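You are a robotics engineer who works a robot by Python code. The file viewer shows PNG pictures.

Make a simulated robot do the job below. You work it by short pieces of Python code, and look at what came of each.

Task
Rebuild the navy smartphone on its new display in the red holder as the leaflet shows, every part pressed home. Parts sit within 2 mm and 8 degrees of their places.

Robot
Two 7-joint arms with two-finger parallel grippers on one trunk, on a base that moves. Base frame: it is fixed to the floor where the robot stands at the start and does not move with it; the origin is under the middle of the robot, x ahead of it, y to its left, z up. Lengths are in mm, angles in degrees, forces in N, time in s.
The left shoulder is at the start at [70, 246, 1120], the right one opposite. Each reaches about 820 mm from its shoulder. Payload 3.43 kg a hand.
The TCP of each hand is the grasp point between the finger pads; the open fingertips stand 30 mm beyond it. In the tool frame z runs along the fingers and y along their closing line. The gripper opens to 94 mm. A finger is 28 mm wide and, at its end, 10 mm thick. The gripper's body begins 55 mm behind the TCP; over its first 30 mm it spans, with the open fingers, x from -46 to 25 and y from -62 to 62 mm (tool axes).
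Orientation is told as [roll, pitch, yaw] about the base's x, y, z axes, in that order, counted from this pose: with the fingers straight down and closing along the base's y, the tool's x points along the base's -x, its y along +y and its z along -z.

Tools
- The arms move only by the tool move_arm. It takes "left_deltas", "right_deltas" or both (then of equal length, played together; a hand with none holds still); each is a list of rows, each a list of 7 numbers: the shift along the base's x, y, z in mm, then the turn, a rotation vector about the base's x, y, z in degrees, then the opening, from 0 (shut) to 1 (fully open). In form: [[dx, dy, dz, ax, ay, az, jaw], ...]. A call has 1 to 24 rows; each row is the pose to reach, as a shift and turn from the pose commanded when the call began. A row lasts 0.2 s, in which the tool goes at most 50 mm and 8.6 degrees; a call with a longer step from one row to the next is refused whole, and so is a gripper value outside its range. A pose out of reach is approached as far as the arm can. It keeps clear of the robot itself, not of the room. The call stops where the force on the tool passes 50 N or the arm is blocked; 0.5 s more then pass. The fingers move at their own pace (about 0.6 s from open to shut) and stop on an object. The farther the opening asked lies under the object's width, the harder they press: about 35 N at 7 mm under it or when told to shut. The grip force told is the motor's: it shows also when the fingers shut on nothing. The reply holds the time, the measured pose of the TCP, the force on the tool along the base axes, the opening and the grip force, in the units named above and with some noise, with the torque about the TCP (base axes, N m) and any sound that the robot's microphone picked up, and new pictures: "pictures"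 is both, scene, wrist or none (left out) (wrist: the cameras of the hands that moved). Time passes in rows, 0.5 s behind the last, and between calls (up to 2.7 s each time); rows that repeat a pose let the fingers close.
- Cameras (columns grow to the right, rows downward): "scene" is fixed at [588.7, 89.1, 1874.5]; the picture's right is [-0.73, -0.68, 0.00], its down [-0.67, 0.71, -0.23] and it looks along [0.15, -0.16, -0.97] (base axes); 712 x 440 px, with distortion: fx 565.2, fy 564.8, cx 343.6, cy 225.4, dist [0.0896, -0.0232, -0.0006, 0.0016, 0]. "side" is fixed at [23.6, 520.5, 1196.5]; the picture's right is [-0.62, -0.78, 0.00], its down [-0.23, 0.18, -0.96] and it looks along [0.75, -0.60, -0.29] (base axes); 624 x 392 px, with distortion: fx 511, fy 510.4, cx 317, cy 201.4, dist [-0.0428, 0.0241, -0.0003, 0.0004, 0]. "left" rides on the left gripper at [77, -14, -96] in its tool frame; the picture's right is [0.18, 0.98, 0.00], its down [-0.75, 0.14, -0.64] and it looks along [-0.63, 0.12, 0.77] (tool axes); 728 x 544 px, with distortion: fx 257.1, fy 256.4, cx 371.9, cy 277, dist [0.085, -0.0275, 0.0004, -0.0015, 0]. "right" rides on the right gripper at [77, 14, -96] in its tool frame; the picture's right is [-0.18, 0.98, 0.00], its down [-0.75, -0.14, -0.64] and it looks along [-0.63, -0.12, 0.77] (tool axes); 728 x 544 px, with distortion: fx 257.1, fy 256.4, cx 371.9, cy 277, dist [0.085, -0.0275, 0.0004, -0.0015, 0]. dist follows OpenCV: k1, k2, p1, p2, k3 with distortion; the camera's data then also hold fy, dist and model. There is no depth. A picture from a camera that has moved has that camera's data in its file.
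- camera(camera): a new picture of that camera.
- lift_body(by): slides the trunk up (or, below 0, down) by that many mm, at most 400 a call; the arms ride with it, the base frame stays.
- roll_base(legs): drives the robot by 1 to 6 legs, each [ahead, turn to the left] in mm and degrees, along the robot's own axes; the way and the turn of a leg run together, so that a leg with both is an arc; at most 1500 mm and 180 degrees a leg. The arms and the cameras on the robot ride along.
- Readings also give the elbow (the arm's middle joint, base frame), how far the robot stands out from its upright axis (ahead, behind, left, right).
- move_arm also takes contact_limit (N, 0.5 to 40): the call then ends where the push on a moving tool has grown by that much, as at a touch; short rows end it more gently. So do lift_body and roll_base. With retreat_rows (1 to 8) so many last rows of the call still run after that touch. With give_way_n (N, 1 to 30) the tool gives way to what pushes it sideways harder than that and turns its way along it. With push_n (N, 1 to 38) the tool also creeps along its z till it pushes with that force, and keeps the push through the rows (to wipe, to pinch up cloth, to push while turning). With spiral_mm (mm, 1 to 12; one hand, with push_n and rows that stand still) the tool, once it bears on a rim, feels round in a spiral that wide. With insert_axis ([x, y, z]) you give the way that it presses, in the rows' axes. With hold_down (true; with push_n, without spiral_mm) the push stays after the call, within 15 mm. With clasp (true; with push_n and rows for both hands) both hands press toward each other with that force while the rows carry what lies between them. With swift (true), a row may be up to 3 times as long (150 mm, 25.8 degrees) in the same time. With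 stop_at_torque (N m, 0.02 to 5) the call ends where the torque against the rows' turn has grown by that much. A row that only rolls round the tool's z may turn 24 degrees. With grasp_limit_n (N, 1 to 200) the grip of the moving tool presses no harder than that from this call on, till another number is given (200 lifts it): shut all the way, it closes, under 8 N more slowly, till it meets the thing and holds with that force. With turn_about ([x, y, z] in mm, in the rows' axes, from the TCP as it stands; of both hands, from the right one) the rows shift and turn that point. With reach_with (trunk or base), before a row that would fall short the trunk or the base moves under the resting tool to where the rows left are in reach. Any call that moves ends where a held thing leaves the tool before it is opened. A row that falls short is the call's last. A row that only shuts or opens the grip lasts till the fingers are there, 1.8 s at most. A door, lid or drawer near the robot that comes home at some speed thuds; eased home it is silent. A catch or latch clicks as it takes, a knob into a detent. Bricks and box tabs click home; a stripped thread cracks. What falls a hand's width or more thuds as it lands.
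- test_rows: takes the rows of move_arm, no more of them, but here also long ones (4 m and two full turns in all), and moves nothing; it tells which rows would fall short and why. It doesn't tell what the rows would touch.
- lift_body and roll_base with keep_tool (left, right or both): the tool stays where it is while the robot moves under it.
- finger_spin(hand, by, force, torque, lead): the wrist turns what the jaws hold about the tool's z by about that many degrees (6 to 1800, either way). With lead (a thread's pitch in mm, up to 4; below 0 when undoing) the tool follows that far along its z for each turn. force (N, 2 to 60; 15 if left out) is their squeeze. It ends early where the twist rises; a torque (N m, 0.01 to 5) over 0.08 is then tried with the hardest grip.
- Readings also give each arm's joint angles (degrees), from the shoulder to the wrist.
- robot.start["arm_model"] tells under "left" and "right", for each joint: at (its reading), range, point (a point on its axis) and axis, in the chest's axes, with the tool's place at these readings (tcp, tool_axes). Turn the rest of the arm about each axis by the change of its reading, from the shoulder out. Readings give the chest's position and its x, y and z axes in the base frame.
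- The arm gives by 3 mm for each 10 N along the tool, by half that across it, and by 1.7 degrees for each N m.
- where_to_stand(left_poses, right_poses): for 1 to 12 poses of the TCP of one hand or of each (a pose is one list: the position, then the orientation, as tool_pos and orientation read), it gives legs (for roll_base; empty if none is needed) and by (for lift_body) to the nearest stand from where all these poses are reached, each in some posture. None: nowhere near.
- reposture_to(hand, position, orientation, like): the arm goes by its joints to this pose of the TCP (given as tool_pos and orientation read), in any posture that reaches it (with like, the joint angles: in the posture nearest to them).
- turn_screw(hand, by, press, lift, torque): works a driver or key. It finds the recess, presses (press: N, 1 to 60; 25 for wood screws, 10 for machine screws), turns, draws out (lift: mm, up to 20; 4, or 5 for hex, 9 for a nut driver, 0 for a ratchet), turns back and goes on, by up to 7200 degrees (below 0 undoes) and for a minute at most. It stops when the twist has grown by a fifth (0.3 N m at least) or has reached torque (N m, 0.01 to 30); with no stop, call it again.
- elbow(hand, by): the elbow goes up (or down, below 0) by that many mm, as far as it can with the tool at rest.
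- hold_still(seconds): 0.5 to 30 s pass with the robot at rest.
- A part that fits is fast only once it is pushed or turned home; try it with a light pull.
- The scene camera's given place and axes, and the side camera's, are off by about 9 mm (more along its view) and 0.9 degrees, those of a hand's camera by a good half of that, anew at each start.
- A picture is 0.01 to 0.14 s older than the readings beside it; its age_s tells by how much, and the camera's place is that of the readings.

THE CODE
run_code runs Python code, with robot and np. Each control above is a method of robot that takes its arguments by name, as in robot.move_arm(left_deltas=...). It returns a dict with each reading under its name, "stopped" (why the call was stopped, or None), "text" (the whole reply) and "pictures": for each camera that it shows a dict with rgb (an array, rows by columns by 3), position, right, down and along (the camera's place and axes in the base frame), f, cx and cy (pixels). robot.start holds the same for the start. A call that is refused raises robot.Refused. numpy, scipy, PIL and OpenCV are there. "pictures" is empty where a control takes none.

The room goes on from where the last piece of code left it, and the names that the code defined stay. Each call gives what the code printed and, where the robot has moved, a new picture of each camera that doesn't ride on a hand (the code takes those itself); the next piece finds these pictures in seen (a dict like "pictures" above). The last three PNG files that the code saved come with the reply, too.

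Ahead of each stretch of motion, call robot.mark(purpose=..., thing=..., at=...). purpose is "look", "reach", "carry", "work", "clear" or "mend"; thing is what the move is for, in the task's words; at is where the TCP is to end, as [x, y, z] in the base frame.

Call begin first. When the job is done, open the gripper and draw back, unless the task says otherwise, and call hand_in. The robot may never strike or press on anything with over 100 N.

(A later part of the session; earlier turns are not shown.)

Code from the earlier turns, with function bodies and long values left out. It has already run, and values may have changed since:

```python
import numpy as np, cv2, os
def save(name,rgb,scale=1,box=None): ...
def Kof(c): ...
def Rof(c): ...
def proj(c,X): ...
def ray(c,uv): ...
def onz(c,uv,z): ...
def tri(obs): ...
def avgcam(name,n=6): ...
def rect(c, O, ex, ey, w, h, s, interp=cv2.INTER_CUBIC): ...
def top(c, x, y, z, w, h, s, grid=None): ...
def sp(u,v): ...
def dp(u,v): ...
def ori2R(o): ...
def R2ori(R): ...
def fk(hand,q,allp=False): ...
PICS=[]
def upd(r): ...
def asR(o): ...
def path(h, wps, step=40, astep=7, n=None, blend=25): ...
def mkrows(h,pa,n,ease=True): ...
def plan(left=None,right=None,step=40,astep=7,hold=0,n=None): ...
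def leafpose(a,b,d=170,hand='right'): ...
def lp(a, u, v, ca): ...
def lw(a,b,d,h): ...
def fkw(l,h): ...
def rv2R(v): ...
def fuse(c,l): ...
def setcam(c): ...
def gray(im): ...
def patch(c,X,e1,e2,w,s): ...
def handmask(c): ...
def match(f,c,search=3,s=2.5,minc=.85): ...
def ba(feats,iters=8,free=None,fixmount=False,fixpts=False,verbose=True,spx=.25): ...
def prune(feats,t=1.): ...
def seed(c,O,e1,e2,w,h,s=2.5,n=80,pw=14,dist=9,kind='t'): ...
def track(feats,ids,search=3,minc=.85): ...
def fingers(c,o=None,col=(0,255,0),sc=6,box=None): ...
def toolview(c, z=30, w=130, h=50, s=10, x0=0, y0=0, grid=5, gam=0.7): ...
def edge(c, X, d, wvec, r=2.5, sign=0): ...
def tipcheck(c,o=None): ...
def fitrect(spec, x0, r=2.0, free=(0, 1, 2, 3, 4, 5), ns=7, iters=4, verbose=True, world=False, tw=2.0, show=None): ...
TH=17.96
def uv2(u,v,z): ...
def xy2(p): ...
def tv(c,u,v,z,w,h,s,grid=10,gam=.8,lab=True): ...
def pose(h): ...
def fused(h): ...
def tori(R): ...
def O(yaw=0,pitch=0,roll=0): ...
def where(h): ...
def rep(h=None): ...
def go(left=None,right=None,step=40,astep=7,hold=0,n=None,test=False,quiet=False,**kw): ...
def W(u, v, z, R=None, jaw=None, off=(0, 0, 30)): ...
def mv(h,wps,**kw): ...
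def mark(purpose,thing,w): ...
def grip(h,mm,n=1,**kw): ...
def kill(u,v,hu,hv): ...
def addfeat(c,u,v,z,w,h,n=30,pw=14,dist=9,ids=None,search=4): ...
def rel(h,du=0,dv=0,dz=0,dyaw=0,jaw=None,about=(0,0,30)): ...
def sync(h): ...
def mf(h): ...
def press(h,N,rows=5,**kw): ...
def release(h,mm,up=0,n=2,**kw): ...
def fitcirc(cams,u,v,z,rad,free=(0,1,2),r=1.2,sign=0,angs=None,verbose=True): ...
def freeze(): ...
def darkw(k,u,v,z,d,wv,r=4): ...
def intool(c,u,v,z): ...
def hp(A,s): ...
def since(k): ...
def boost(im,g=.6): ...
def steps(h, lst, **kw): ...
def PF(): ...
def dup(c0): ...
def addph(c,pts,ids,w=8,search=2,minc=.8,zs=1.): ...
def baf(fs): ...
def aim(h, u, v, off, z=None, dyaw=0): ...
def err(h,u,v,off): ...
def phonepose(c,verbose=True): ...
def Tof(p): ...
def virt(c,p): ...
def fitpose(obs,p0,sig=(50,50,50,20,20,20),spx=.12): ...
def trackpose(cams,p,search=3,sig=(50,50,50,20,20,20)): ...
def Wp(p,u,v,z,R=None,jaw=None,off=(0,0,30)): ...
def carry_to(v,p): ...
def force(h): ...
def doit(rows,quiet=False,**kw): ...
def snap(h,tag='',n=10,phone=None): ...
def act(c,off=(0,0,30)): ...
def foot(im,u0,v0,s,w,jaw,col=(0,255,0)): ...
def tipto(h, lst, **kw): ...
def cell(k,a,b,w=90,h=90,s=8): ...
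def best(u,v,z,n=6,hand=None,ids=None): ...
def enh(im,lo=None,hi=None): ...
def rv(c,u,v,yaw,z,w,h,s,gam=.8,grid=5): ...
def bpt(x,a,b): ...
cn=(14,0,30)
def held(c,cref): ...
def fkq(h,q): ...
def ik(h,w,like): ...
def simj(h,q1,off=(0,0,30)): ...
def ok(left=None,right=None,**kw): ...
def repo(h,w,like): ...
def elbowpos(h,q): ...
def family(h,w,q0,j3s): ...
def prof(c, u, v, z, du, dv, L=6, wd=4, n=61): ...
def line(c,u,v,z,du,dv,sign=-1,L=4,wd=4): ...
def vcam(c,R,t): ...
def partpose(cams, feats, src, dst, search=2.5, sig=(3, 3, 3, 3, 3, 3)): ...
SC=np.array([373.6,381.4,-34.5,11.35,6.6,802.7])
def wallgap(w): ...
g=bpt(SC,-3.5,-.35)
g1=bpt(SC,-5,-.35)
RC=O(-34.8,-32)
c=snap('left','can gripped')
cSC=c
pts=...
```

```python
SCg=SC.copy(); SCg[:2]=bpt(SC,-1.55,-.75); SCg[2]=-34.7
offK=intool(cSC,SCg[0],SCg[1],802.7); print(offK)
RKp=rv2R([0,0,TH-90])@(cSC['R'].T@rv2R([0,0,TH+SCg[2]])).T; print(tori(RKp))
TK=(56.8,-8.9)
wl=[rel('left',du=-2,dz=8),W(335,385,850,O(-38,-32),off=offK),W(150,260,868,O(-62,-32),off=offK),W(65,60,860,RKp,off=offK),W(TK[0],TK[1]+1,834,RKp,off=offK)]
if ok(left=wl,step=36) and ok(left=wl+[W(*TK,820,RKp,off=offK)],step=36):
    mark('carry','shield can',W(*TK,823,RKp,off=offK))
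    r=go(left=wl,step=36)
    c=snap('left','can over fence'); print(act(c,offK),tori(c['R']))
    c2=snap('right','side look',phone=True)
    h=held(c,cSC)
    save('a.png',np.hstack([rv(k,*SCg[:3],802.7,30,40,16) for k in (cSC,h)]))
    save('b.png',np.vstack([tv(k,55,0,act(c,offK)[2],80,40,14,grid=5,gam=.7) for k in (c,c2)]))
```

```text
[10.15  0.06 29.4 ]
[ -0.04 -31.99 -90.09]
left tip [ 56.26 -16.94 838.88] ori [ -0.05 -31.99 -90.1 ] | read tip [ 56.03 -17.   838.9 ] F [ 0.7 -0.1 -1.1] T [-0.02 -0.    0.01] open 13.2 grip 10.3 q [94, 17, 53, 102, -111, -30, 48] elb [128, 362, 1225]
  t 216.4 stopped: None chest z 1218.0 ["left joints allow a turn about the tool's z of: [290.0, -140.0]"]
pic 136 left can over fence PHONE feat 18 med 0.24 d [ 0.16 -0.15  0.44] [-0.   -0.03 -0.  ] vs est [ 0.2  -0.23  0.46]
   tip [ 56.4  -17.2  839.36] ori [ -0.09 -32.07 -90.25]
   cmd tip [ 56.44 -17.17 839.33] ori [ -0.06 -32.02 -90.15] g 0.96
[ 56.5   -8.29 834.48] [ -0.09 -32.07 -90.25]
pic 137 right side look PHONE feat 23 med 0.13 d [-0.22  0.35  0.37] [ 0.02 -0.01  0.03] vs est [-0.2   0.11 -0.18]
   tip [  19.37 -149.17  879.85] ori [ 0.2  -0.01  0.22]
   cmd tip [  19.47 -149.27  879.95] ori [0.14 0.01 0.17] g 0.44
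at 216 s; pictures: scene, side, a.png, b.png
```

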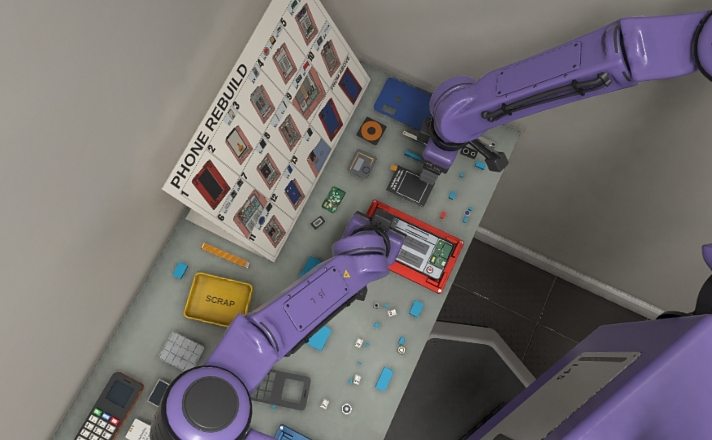

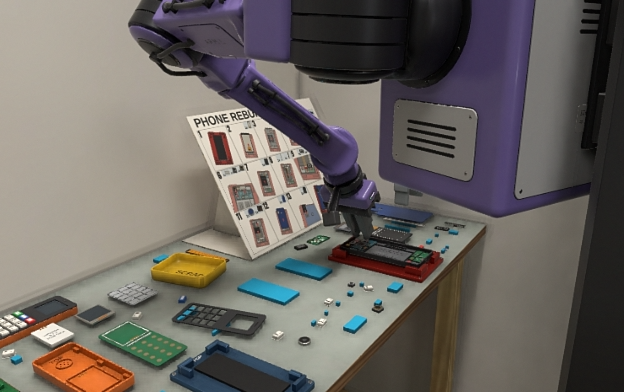

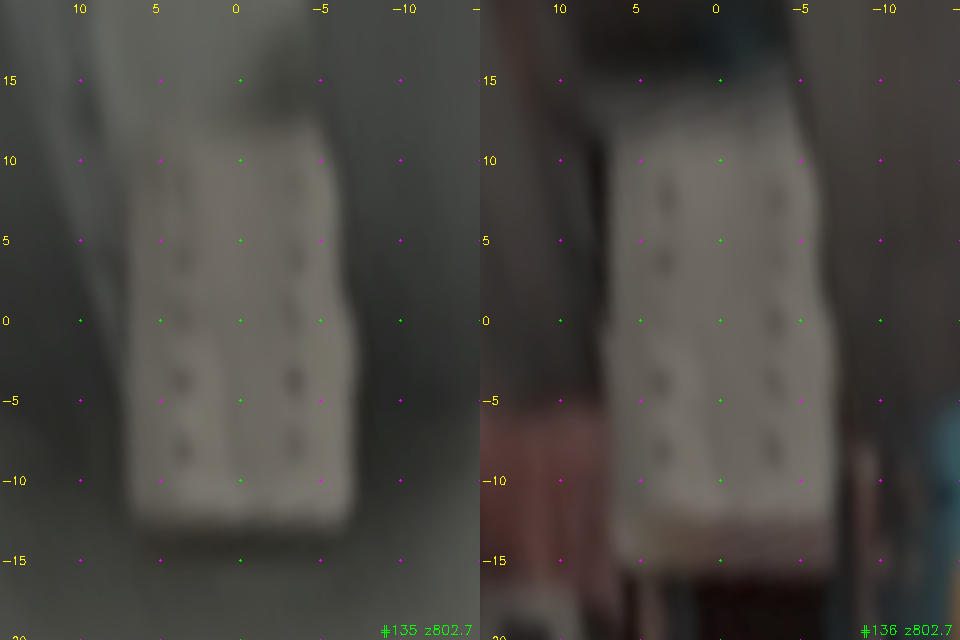

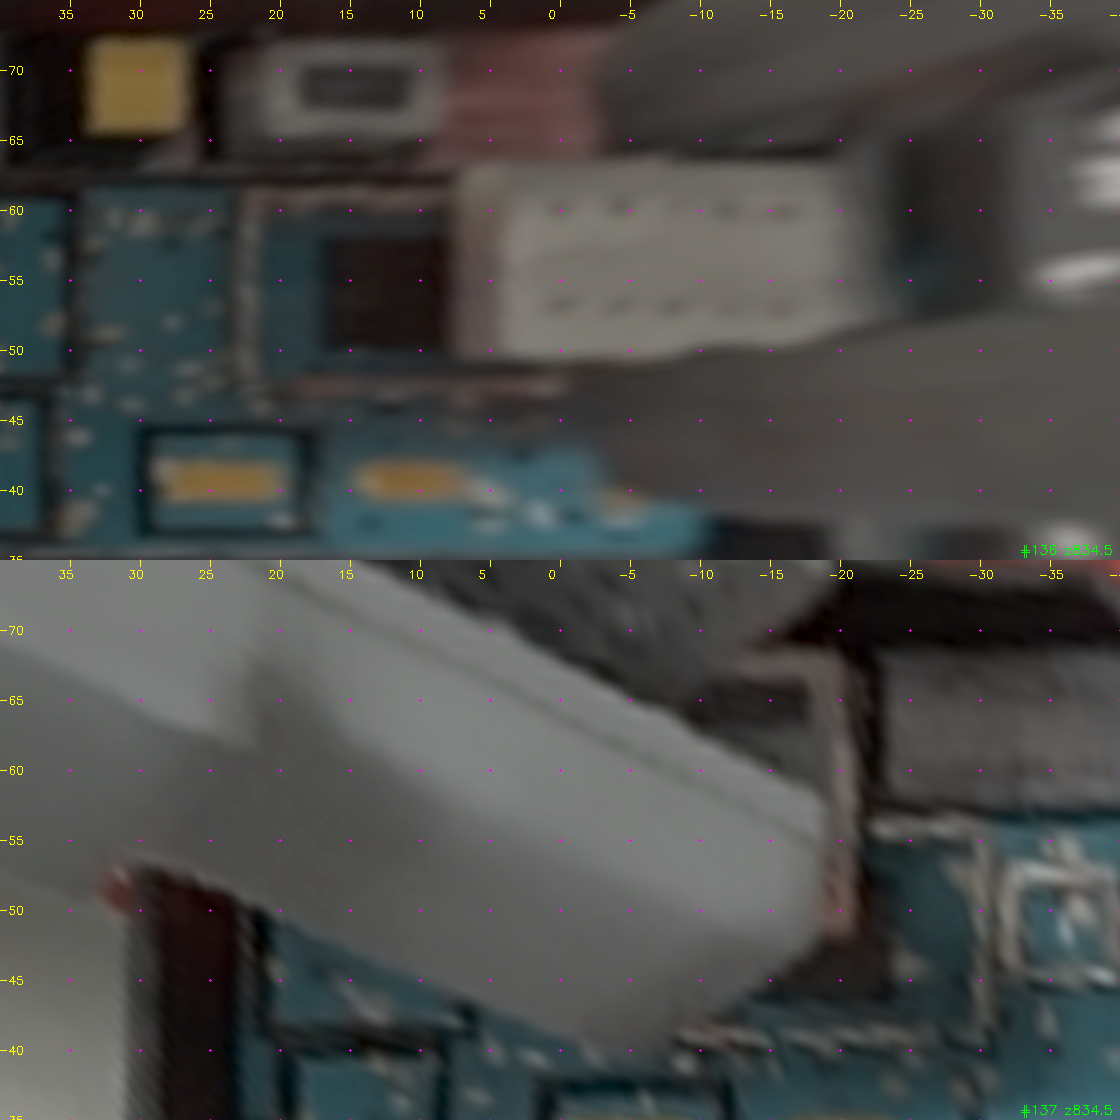

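```python
offK=intool(c,56.55,-8.15,act(c,offK)[2])
RKt=O(-90.1,-28)
r=mv('left',[W(TK[0],TK[1]+.7,827,RKt,off=offK),W(TK[0],TK[1]+.7,822.6,RKt,off=offK)],n=6,contact_limit=2)
c=snap('left','can low'); print(act(c,offK),act(c,cn),tori(c['R']))
c2=snap('right','side look',phone=True)
save('b.png',np.vstack([tv(k,56,-8,822.2,60,30,18,grid=5,gam=.7) for k in (c,c2)]))
```

```text
left tip [ 56.36 -17.49 826.78] ori [  0.15 -28.13 -90.33] | read tip [ 56.36 -17.5  826.79] F [-0.  -0.4  0.4] T [0.01 0.02 0.02] open 13.2 grip 10.3 q [96, 12, 51, 99, -104, -31, 45] elb [123, 341, 1228]
  t 218.5 stopped: stopped in row 6 (left hand): the force on the tool changed by as much as was asked; the commanded pose now lies on the row's line, as far along as the tool got chest z 1217.9 ["left joints allow a turn about the tool's z of: [290.0, -140.0]", "stopped in row 6 (left hand): the force on the tool changed by as much as was asked; the commanded pose now lies on the row's line, as far along as the tool got"]
pic 138 left can low PHONE feat 16 med 0.28 d [ 0.54 -0.27  0.58] [-0.01 -0.01  0.13] vs est [ 0.67 -0.62  0.83]
   tip [ 57.06 -18.14 827.63] ori [  0.15 -28.2  -90.24]
   cmd tip [ 56.97 -18.06 827.53] ori [  0.15 -28.15 -90.3 ] g 0.90
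[ 57.21  -8.78 823.37] [ 57.11  -5.8  821.01] [  0.15 -28.2  -90.24]
pic 139 right side look PHONE feat 23 med 0.11 d [-0.18  0.21  0.29] [ 0.03 -0.    0.07] vs est [-0.23 -0.04 -0.15]
   tip [  19.25 -149.28  879.8 ] ori [ 0.2  -0.01  0.26]
   cmd tip [  19.41 -149.27  879.91] ori [0.16 0.   0.2 ] g 0.30
at 218 s; pictures: scene, side, b.png
```

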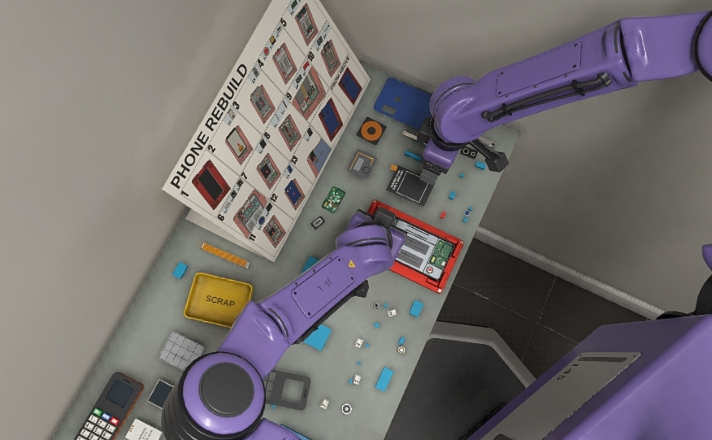

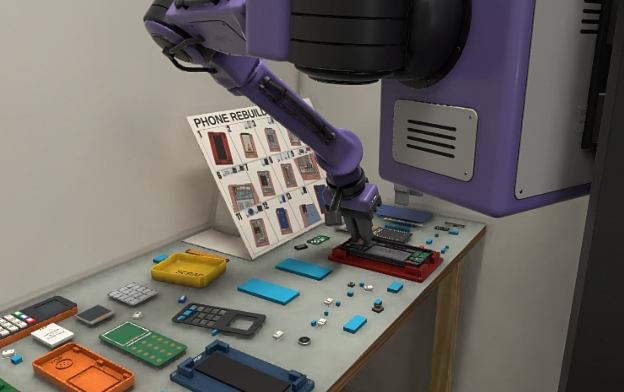

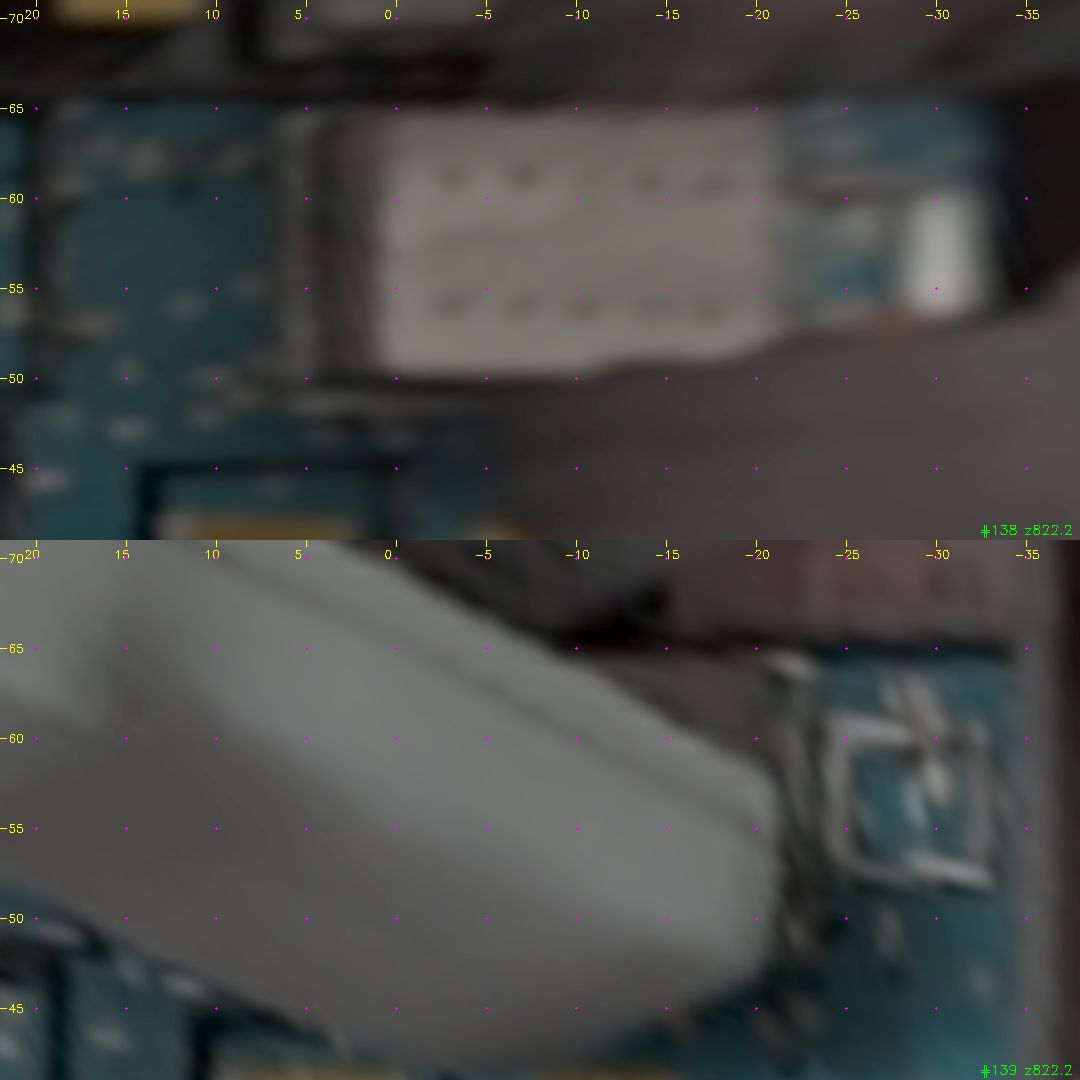

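```python
r=steps('left',[(-.2,-.3,.15,0),(-.2,-.3,.15,0),(-.2,-.3,.2,17),(-.2,-.3,.2,17),(-.2,-.3,.2,17)])
c=snap('left','can released'); print(act(c,offK),act(c,cn),tori(c['R']))
c2=snap('right','side look',phone=True)
save('b.png',np.vstack([tv(k,56,-8,822.6,60,30,18,grid=5,gam=.7) for k in (c,c2)]))
```

```text
left tip [ 56.75 -18.29 827.64] ori [  0.15 -28.15 -90.31] | read tip [ 56.52 -17.58 826.75] F [-0.5  0.9  0.5] T [-0.01  0.04 -0.01] open 17.2 grip 0.0 q [96, 12, 51, 99, -104, -31, 45] elb [123, 341, 1228]
  t 219.5 stopped: None chest z 1217.9 ["left joints allow a turn about the tool's z of: [290.0, -140.0]"]
pic 140 left can released PHONE feat 16 med 0.16 d [ 0.5  -0.37  0.56] [ 0.   -0.03  0.03] vs est [ 0.4  -0.02 -0.1 ]
   tip [ 57.16 -18.32 827.55] ori [  0.17 -28.19 -90.35]
   cmd tip [ 56.94 -18.3  827.6 ] ori [  0.16 -28.16 -90.32] g 0.48
[ 57.32  -8.96 823.29] [ 57.23  -5.98 820.93] [  0.17 -28.19 -90.35]
pic 141 right side look PHONE feat 22 med 0.09 d [-0.17  0.12  0.41] [0.03 0.01 0.07] vs est [-0.02 -0.14 -0.01]
   tip [  19.39 -149.39  879.9 ] ori [ 0.21 -0.    0.27]
   cmd tip [  19.4  -149.3   879.91] ori [0.17 0.   0.22] g 0.23
at 220 s; pictures: scene, side, b.png
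```

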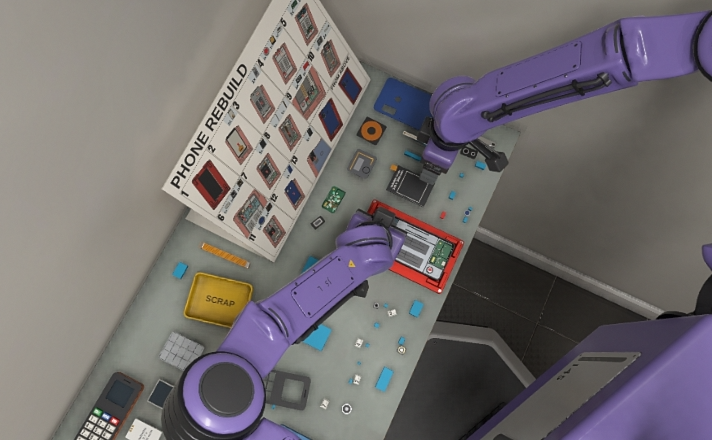

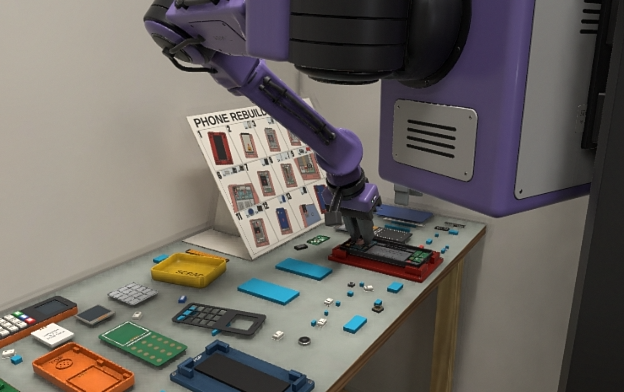

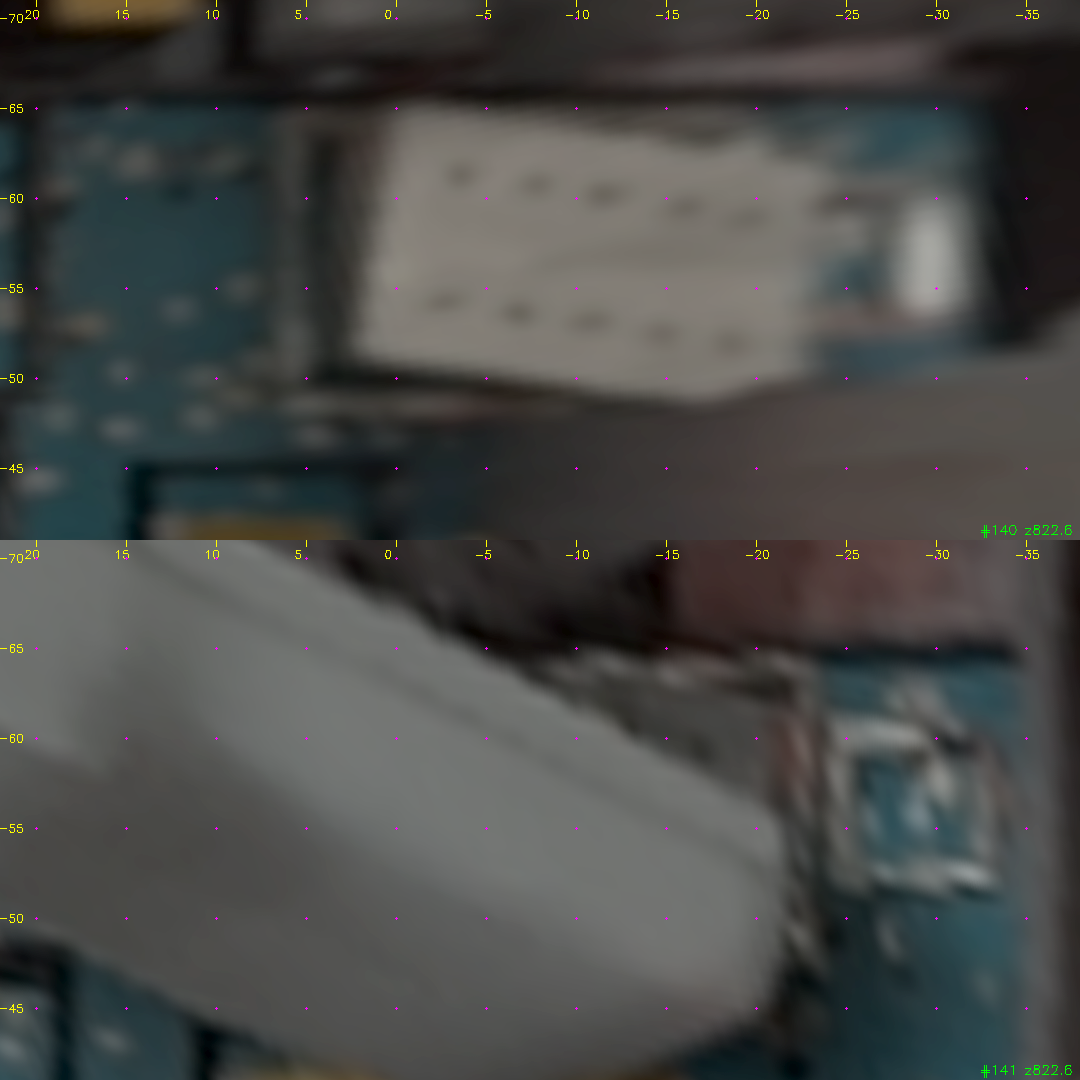

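```python
mark('mend','shield can',pose('left'))
r=steps('left',[(-.25,0,.35,15.5),(-.25,0,.35,0),(-.25,0,.35,0),(-.25,0,.35,0),(-.25,0,.35,0)],grasp_limit_n=5)
c=snap('left','can squared'); print(act(c,offK),act(c,cn),tori(c['R']))
c2=snap('right','side look',phone=True)
save('b.png',np.vstack([tv(k,56,-8,824,60,30,18,grid=5,gam=.7) for k in (c,c2)]))
```

```text
left tip [ 56.71 -18.27 827.94] ori [  0.13 -28.16 -90.26] | read tip [ 57.06 -17.73 827.9 ] F [-1.  -0.3 -0.1] T [-0.01  0.03 -0.05] open 13.8 grip 4.4 q [96, 13, 51, 99, -103, -31, 45] elb [122, 345, 1230]
  t 221.3 stopped: None chest z 1218.0 ["left joints allow a turn about the tool's z of: [290.0, -140.0]"]
pic 142 left can squared PHONE feat 17 med 0.24 d [ 0.23 -0.23  0.57] [ 0.   -0.01  0.07] vs est [0.66 0.03 0.48]
   tip [ 57.39 -18.25 828.43] ori [ -0.09 -28.17 -89.71]
   cmd tip [ 56.94 -18.26 828.1 ] ori [  0.06 -28.16 -90.09] g 0.33
[ 57.46  -8.88 824.17] [ 57.33  -5.91 821.82] [ -0.09 -28.17 -89.71]
pic 143 right side look PHONE feat 22 med 0.11 d [-0.16  0.13  0.33] [0.02 0.   0.07] vs est [-0.   -0.09 -0.03]
   tip [  19.4  -149.37  879.88] ori [ 0.2  -0.    0.26]
   cmd tip [  19.4  -149.31  879.9 ] ori [0.18 0.   0.23] g 0.19
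at 221 s; pictures: scene, side, b.png
```

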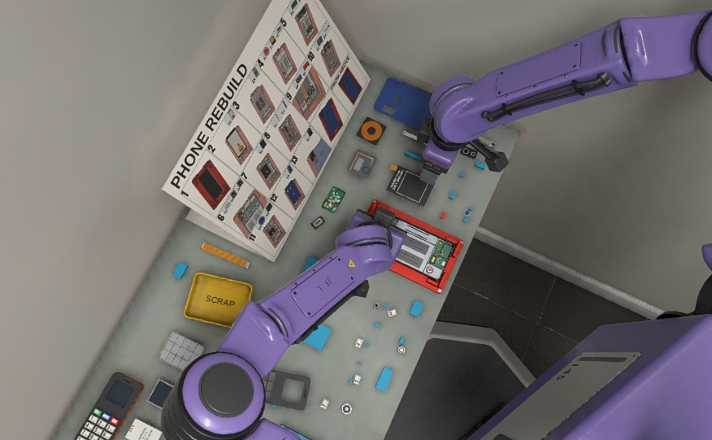

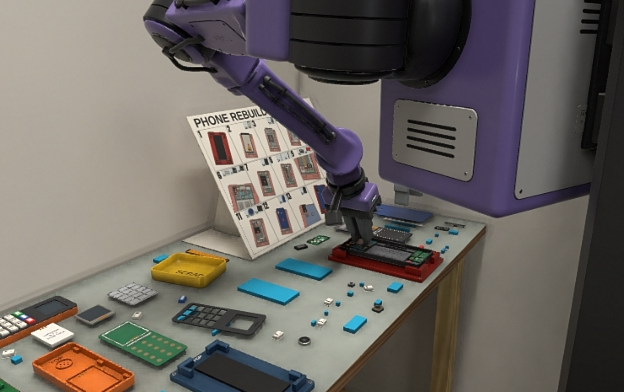

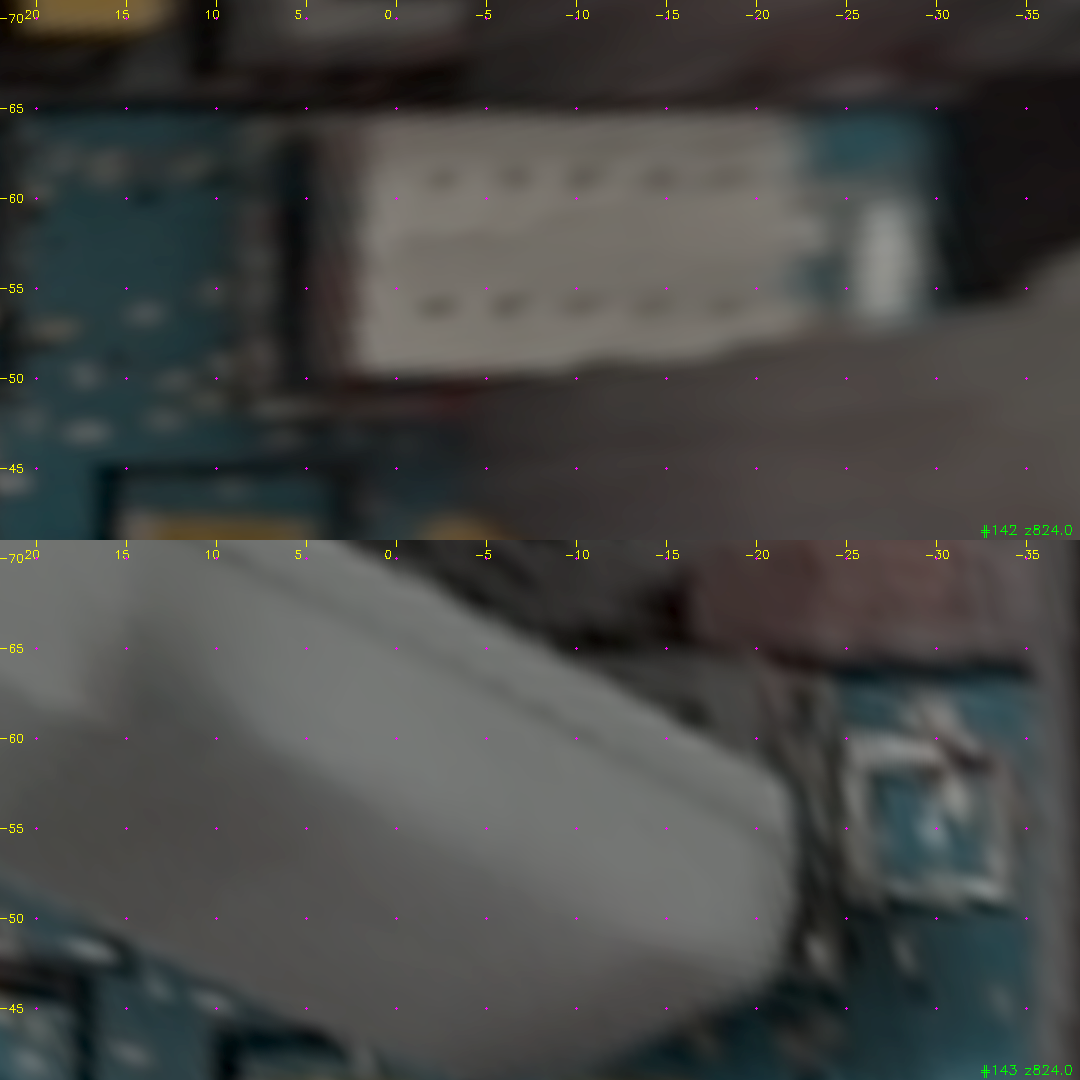

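```python
r=steps('left',[(-.5,.1,-.3,0),(-.5,.1,-.3,0)])
c=snap('left','can centred'); print(act(c,offK),act(c,cn),tori(c['R']))
c2=snap('right','side look',phone=True)
save('b.png',np.vstack([tv(k,56,-8,824.3,60,30,18,grid=5,gam=.7) for k in (c,c2)]))
```

```text
left tip [ 56.46 -18.12 827.75] ori [  0.06 -28.16 -90.07] | read tip [ 56.8  -17.14 826.34] F [-0.8 -0.1  1.2] T [-0.04  0.02  0.  ] open 13.8 grip 4.2 q [95, 13, 51, 99, -104, -31, 46] elb [120, 341, 1232]
  t 221.9 stopped: None chest z 1218.0 ["left joints allow a turn about the tool's z of: [290.0, -140.0]"]
pic 144 left can centred PHONE feat 15 med 0.27 d [ 0.38 -0.18  1.14] [ 0.   -0.01  0.11] vs est [ 0.68  0.32 -0.14]
   tip [ 57.18 -17.81 827.61] ori [  0.02 -28.16 -89.78]
   cmd tip [ 56.65 -18.04 827.71] ori [  0.05 -28.16 -89.98] g 0.26
[ 57.26  -8.44 823.36] [ 57.13  -5.46 821.  ] [  0.02 -28.16 -89.78]
pic 145 right side look PHONE feat 22 med 0.11 d [-0.17  0.1   0.38] [0.02 0.   0.07] vs est [-0.04 -0.14  0.03]
   tip [  19.36 -149.44  879.93] ori [ 0.2  -0.    0.26]
   cmd tip [  19.4  -149.33  879.9 ] ori [0.19 0.   0.24] g 0.16
at 222 s; pictures: scene, side, b.png
```

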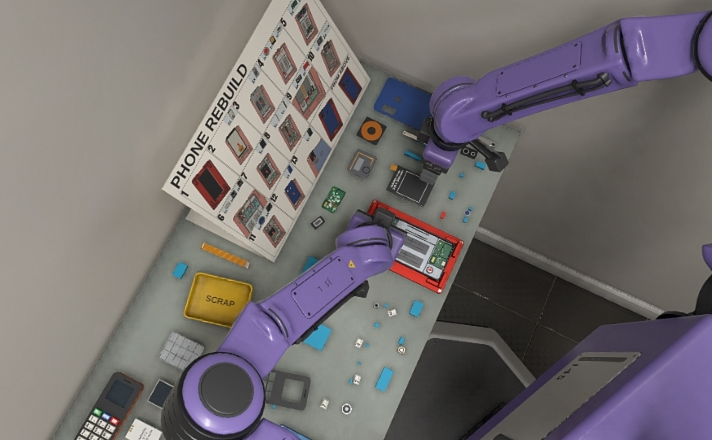

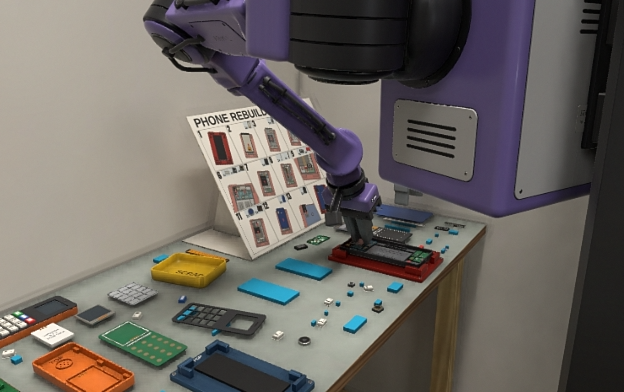

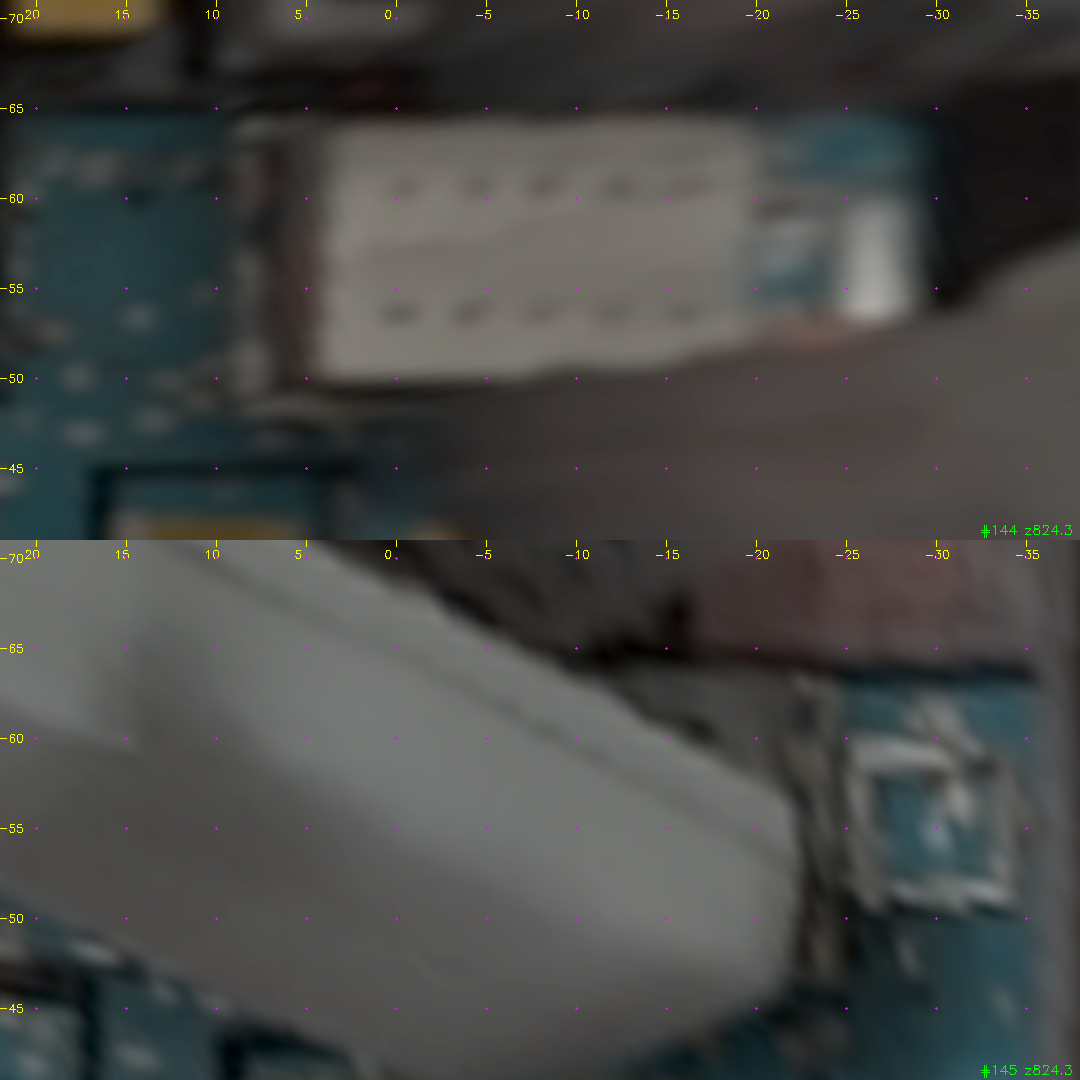

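```python
r=steps('left',[(-.1,-.3,.3,0),(-.1,-.3,.3,0),(-.1,-.3,.3,17),(-.1,-.3,.3,17),(-.1,-.3,.3,17)])
c=snap('left','can released 2'); print(act(c,offK),act(c,cn),tori(c['R']))
c2=snap('right','side look',phone=True)
save('b.png',np.vstack([tv(k,56,-8,822.6,60,30,18,grid=5,gam=.7) for k in (c,c2)]))
```

```text
left tip [ 56.54 -18.3  827.97] ori [  0.04 -28.15 -89.96] | read tip [ 56.45 -17.05 826.75] F [0.8 0.2 0.8] T [-0.    0.02 -0.01] open 16.1 grip 0.0 q [96, 12, 51, 99, -104, -31, 46] elb [120, 341, 1232]
  t 223.0 stopped: None chest z 1217.9 ["left joints allow a turn about the tool's z of: [290.0, -140.0]"]
pic 146 left can released 2 PHONE feat 13 med 0.17 d [-0.05 -0.84  0.98] [ 0.02 -0.02 -0.02] vs est [-0.14 -0.09 -0.05]
   tip [ 56.39 -18.35 827.9 ] ori [ -0.04 -28.07 -89.83]
   cmd tip [ 56.51 -18.31 827.96] ori [  0.01 -28.13 -89.92] g 0.22
[ 56.48  -8.98 823.66] [ 56.36  -6.   821.32] [ -0.04 -28.07 -89.83]
pic 147 right side look PHONE feat 23 med 0.10 d [0.1  0.21 0.29] [0.03 0.02 0.13] vs est [ 0.21  0.02 -0.13]
   tip [  19.6  -149.29  879.77] ori [0.21 0.01 0.32]
   cmd tip [  19.42 -149.32  879.89] ori [0.2  0.   0.26] g 0.14
at 223 s; pictures: scene, side, b.png
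```

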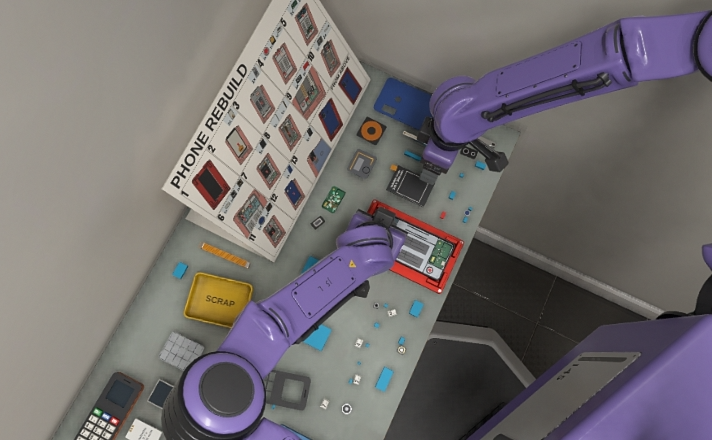

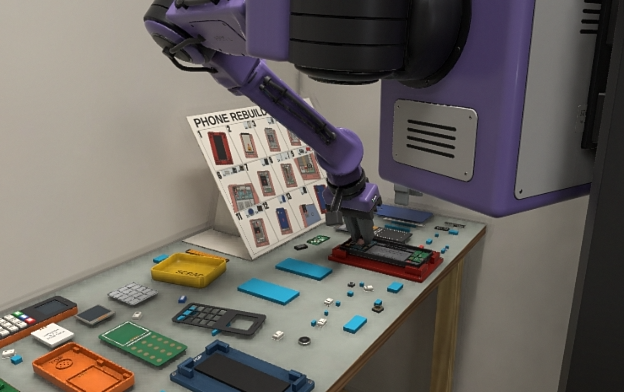

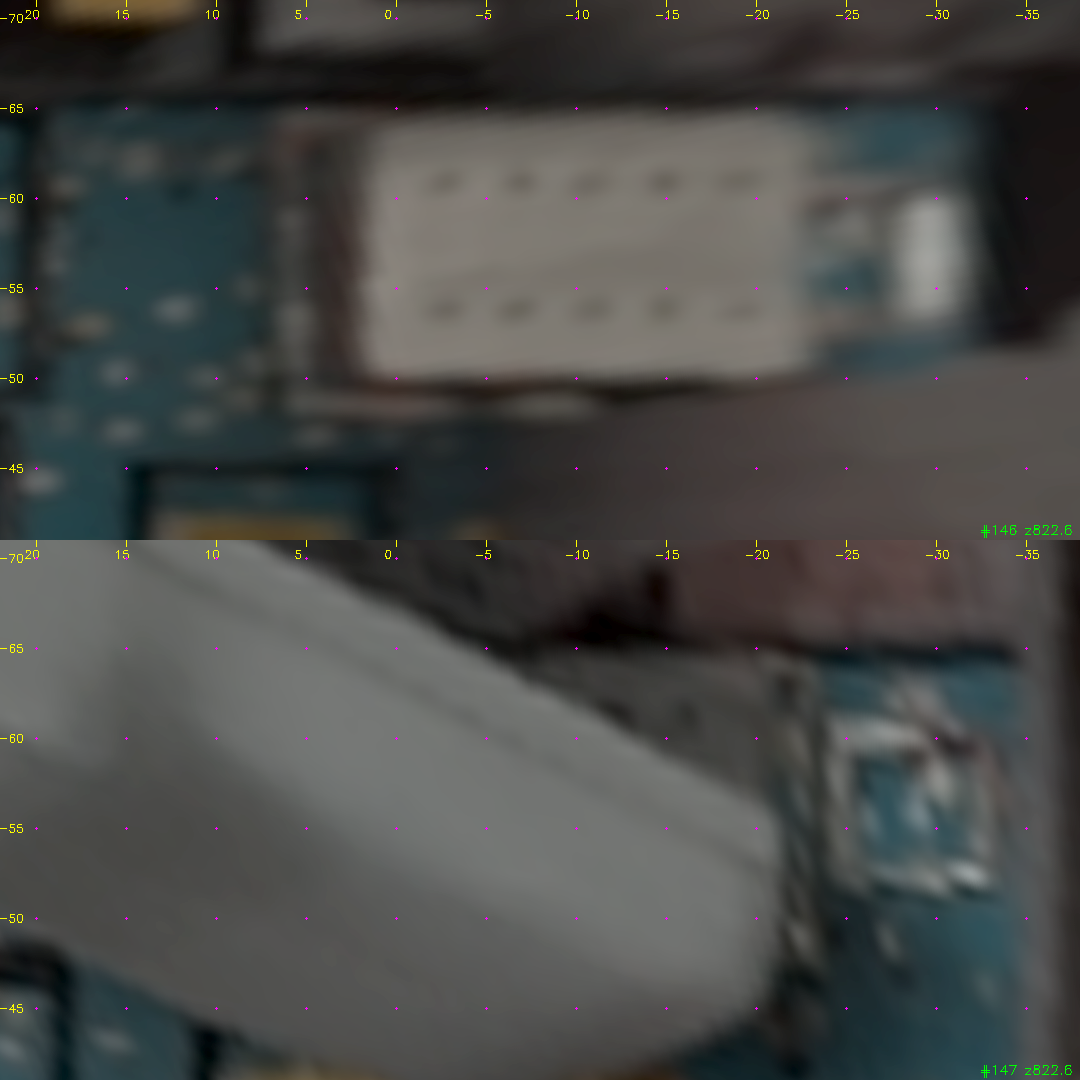

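```python
R90=O(-90)
mark('work','shield can',W(56.8,-9,819,R90))
r=mv('left',[rel('left',dz=4,jaw=16),W(56.8,-7,827,O(-90,-12),4,off=(7,0,30)),W(56.8,-9,825.5,R90,0)])
r=tipto('left',[(56.8,-9,823.3,0),(56.8,-9,821,0),(56.8,-9,819.3,0),(56.8,-9,819.3,0),(56.8,-9,819.3,0)]); print(mf('left'))
c=snap('left','can pressed'); print(act(c))
```

```text
left tip [ 56.75  -8.82 825.41] ori [ -0.     0.   -90.04] | read tip [ 56.43  -7.57 824.74] F [-0.1  0.6 -0.8] T [ 0.01 -0.   -0.02] open 0.0 grip 10.8 q [97, -4, 52, 79, -56, -63, 28] elb [81, 269, 1233]
  t 224.8 stopped: None chest z 1218.0 ["left joints allow a turn about the tool's z of: [210.0, -150.0]"]
left tip [ 56.71  -8.95 819.39] ori [ -0.     0.   -90.04] | read tip [ 56.13  -8.33 822.07] F [0.2 1.5 5.3] T [0.02 0.04 0.03] open 0.0 grip 10.3 q [96, -4, 52, 79, -57, -64, 28] elb [86, 269, 1228]
  t 225.9 stopped: None chest z 1221.2 ["left joints allow a turn about the tool's z of: [210.0, -150.0]", 'heard: snap']
[0.05 1.78 4.98]
pic 148 left can pressed PHONE feat 23 med 0.24 d [ 0.43  0.02 -0.4 ] [ 0.03 -0.02  0.1 ] vs est [-0.4   0.64  2.3 ]
   tip [ 56.35  -8.3  821.69] ori [  0.08   0.02 -90.32]
   cmd tip [ 56.63  -8.88 819.43] ori [ -0.     0.   -90.04] g 0.19
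[ 56.35  -8.3  821.69]
at 226 s; pictures: scene, side
```

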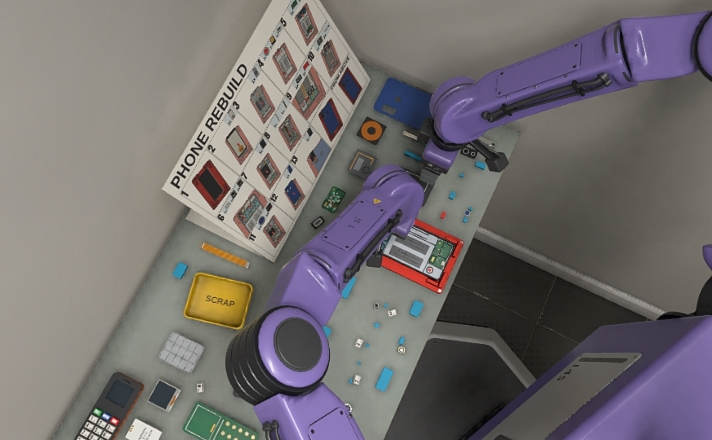

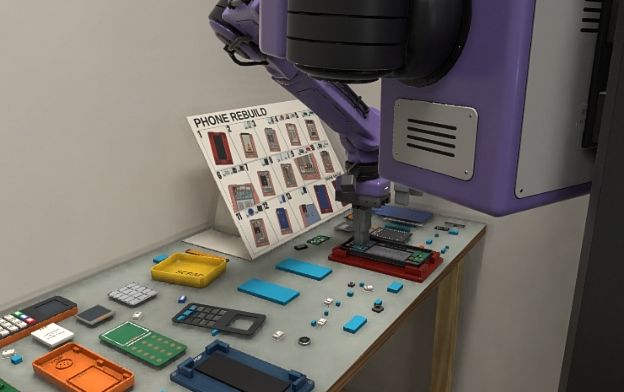

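```python
mark('clear','shield can',W(56.6,-8.6,846,R90))
r=tipto('left',[(56.6,-8.6,824,0),(56.6,-8.6,832,5),(56.6,-8.6,846,18)])
c=snap('left','after can')
save('c.png',tv(c,50,0,822,90,50,12,grid=5,gam=.7))
b1=best(3,126,804,6); b2=best(-73,180,804,6); print(b1,b2)
save('a.png',np.hstack([tv(PICS[k],0,126,805,50,50,11,grid=5) for k in (b1[0][1],b1[3][1],14)]))
save('b.png',np.hstack([tv(PICS[k],-70,176,805,50,50,11,grid=5) for k in (48,124,14)]))
```

```text
left tip [ 56.59  -8.53 846.08] ori [  0.01   0.01 -90.03] | read tip [ 56.51  -7.94 846.7 ] F [ 0.4 -0.1  0.5] T [ 0.02  0.   -0.02] open 18.3 grip 0.0 q [99, -3, 53, 81, -55, -65, 30] elb [85, 273, 1249]
  t 227.0 stopped: None chest z 1220.8 ["left joints allow a turn about the tool's z of: [210.0, -150.0]"]
pic 149 left after can PHONE feat 25 med 0.19 d [ 0.36 -0.06 -0.61] [ 0.03 -0.01  0.15] vs est [ 0.07  0.17 -0.  ]
   tip [ 56.72  -8.35 846.07] ori [  0.11   0.02 -89.8 ]
   cmd tip [ 56.65  -8.44 846.07] ori [  0.04   0.01 -89.96] g 0.53
[(153, 98, 'right', [79, 126], 'handover 3'), (154, 97, 'right', [79, 124], 'handover 2'), (155, 95, 'right', [77, 123], 'handover 1'), (164, 85, 'right', [452, 244], 'around earpiece'), (164, 86, 'right', [451, 244], 'earpiece gripped'), (171, 93, 'right', [123, 115], 'handover 0')] [(139, 85, 'right', [497, 19], 'around earpiece'), (139, 86, 'right', [496, 18], 'earpiece gripped'), (145, 48, 'left', [276, 125], 'around front camera'), (145, 49, 'left', [276, 124], 'front camera gripped'), (165, 84, 'right', [471, 29], 'above earpiece'), (171, 32, 'left', [289, 115], 'above front camera')]
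at 227 s; pictures: scene, side, c.png, a.png, b.png
```

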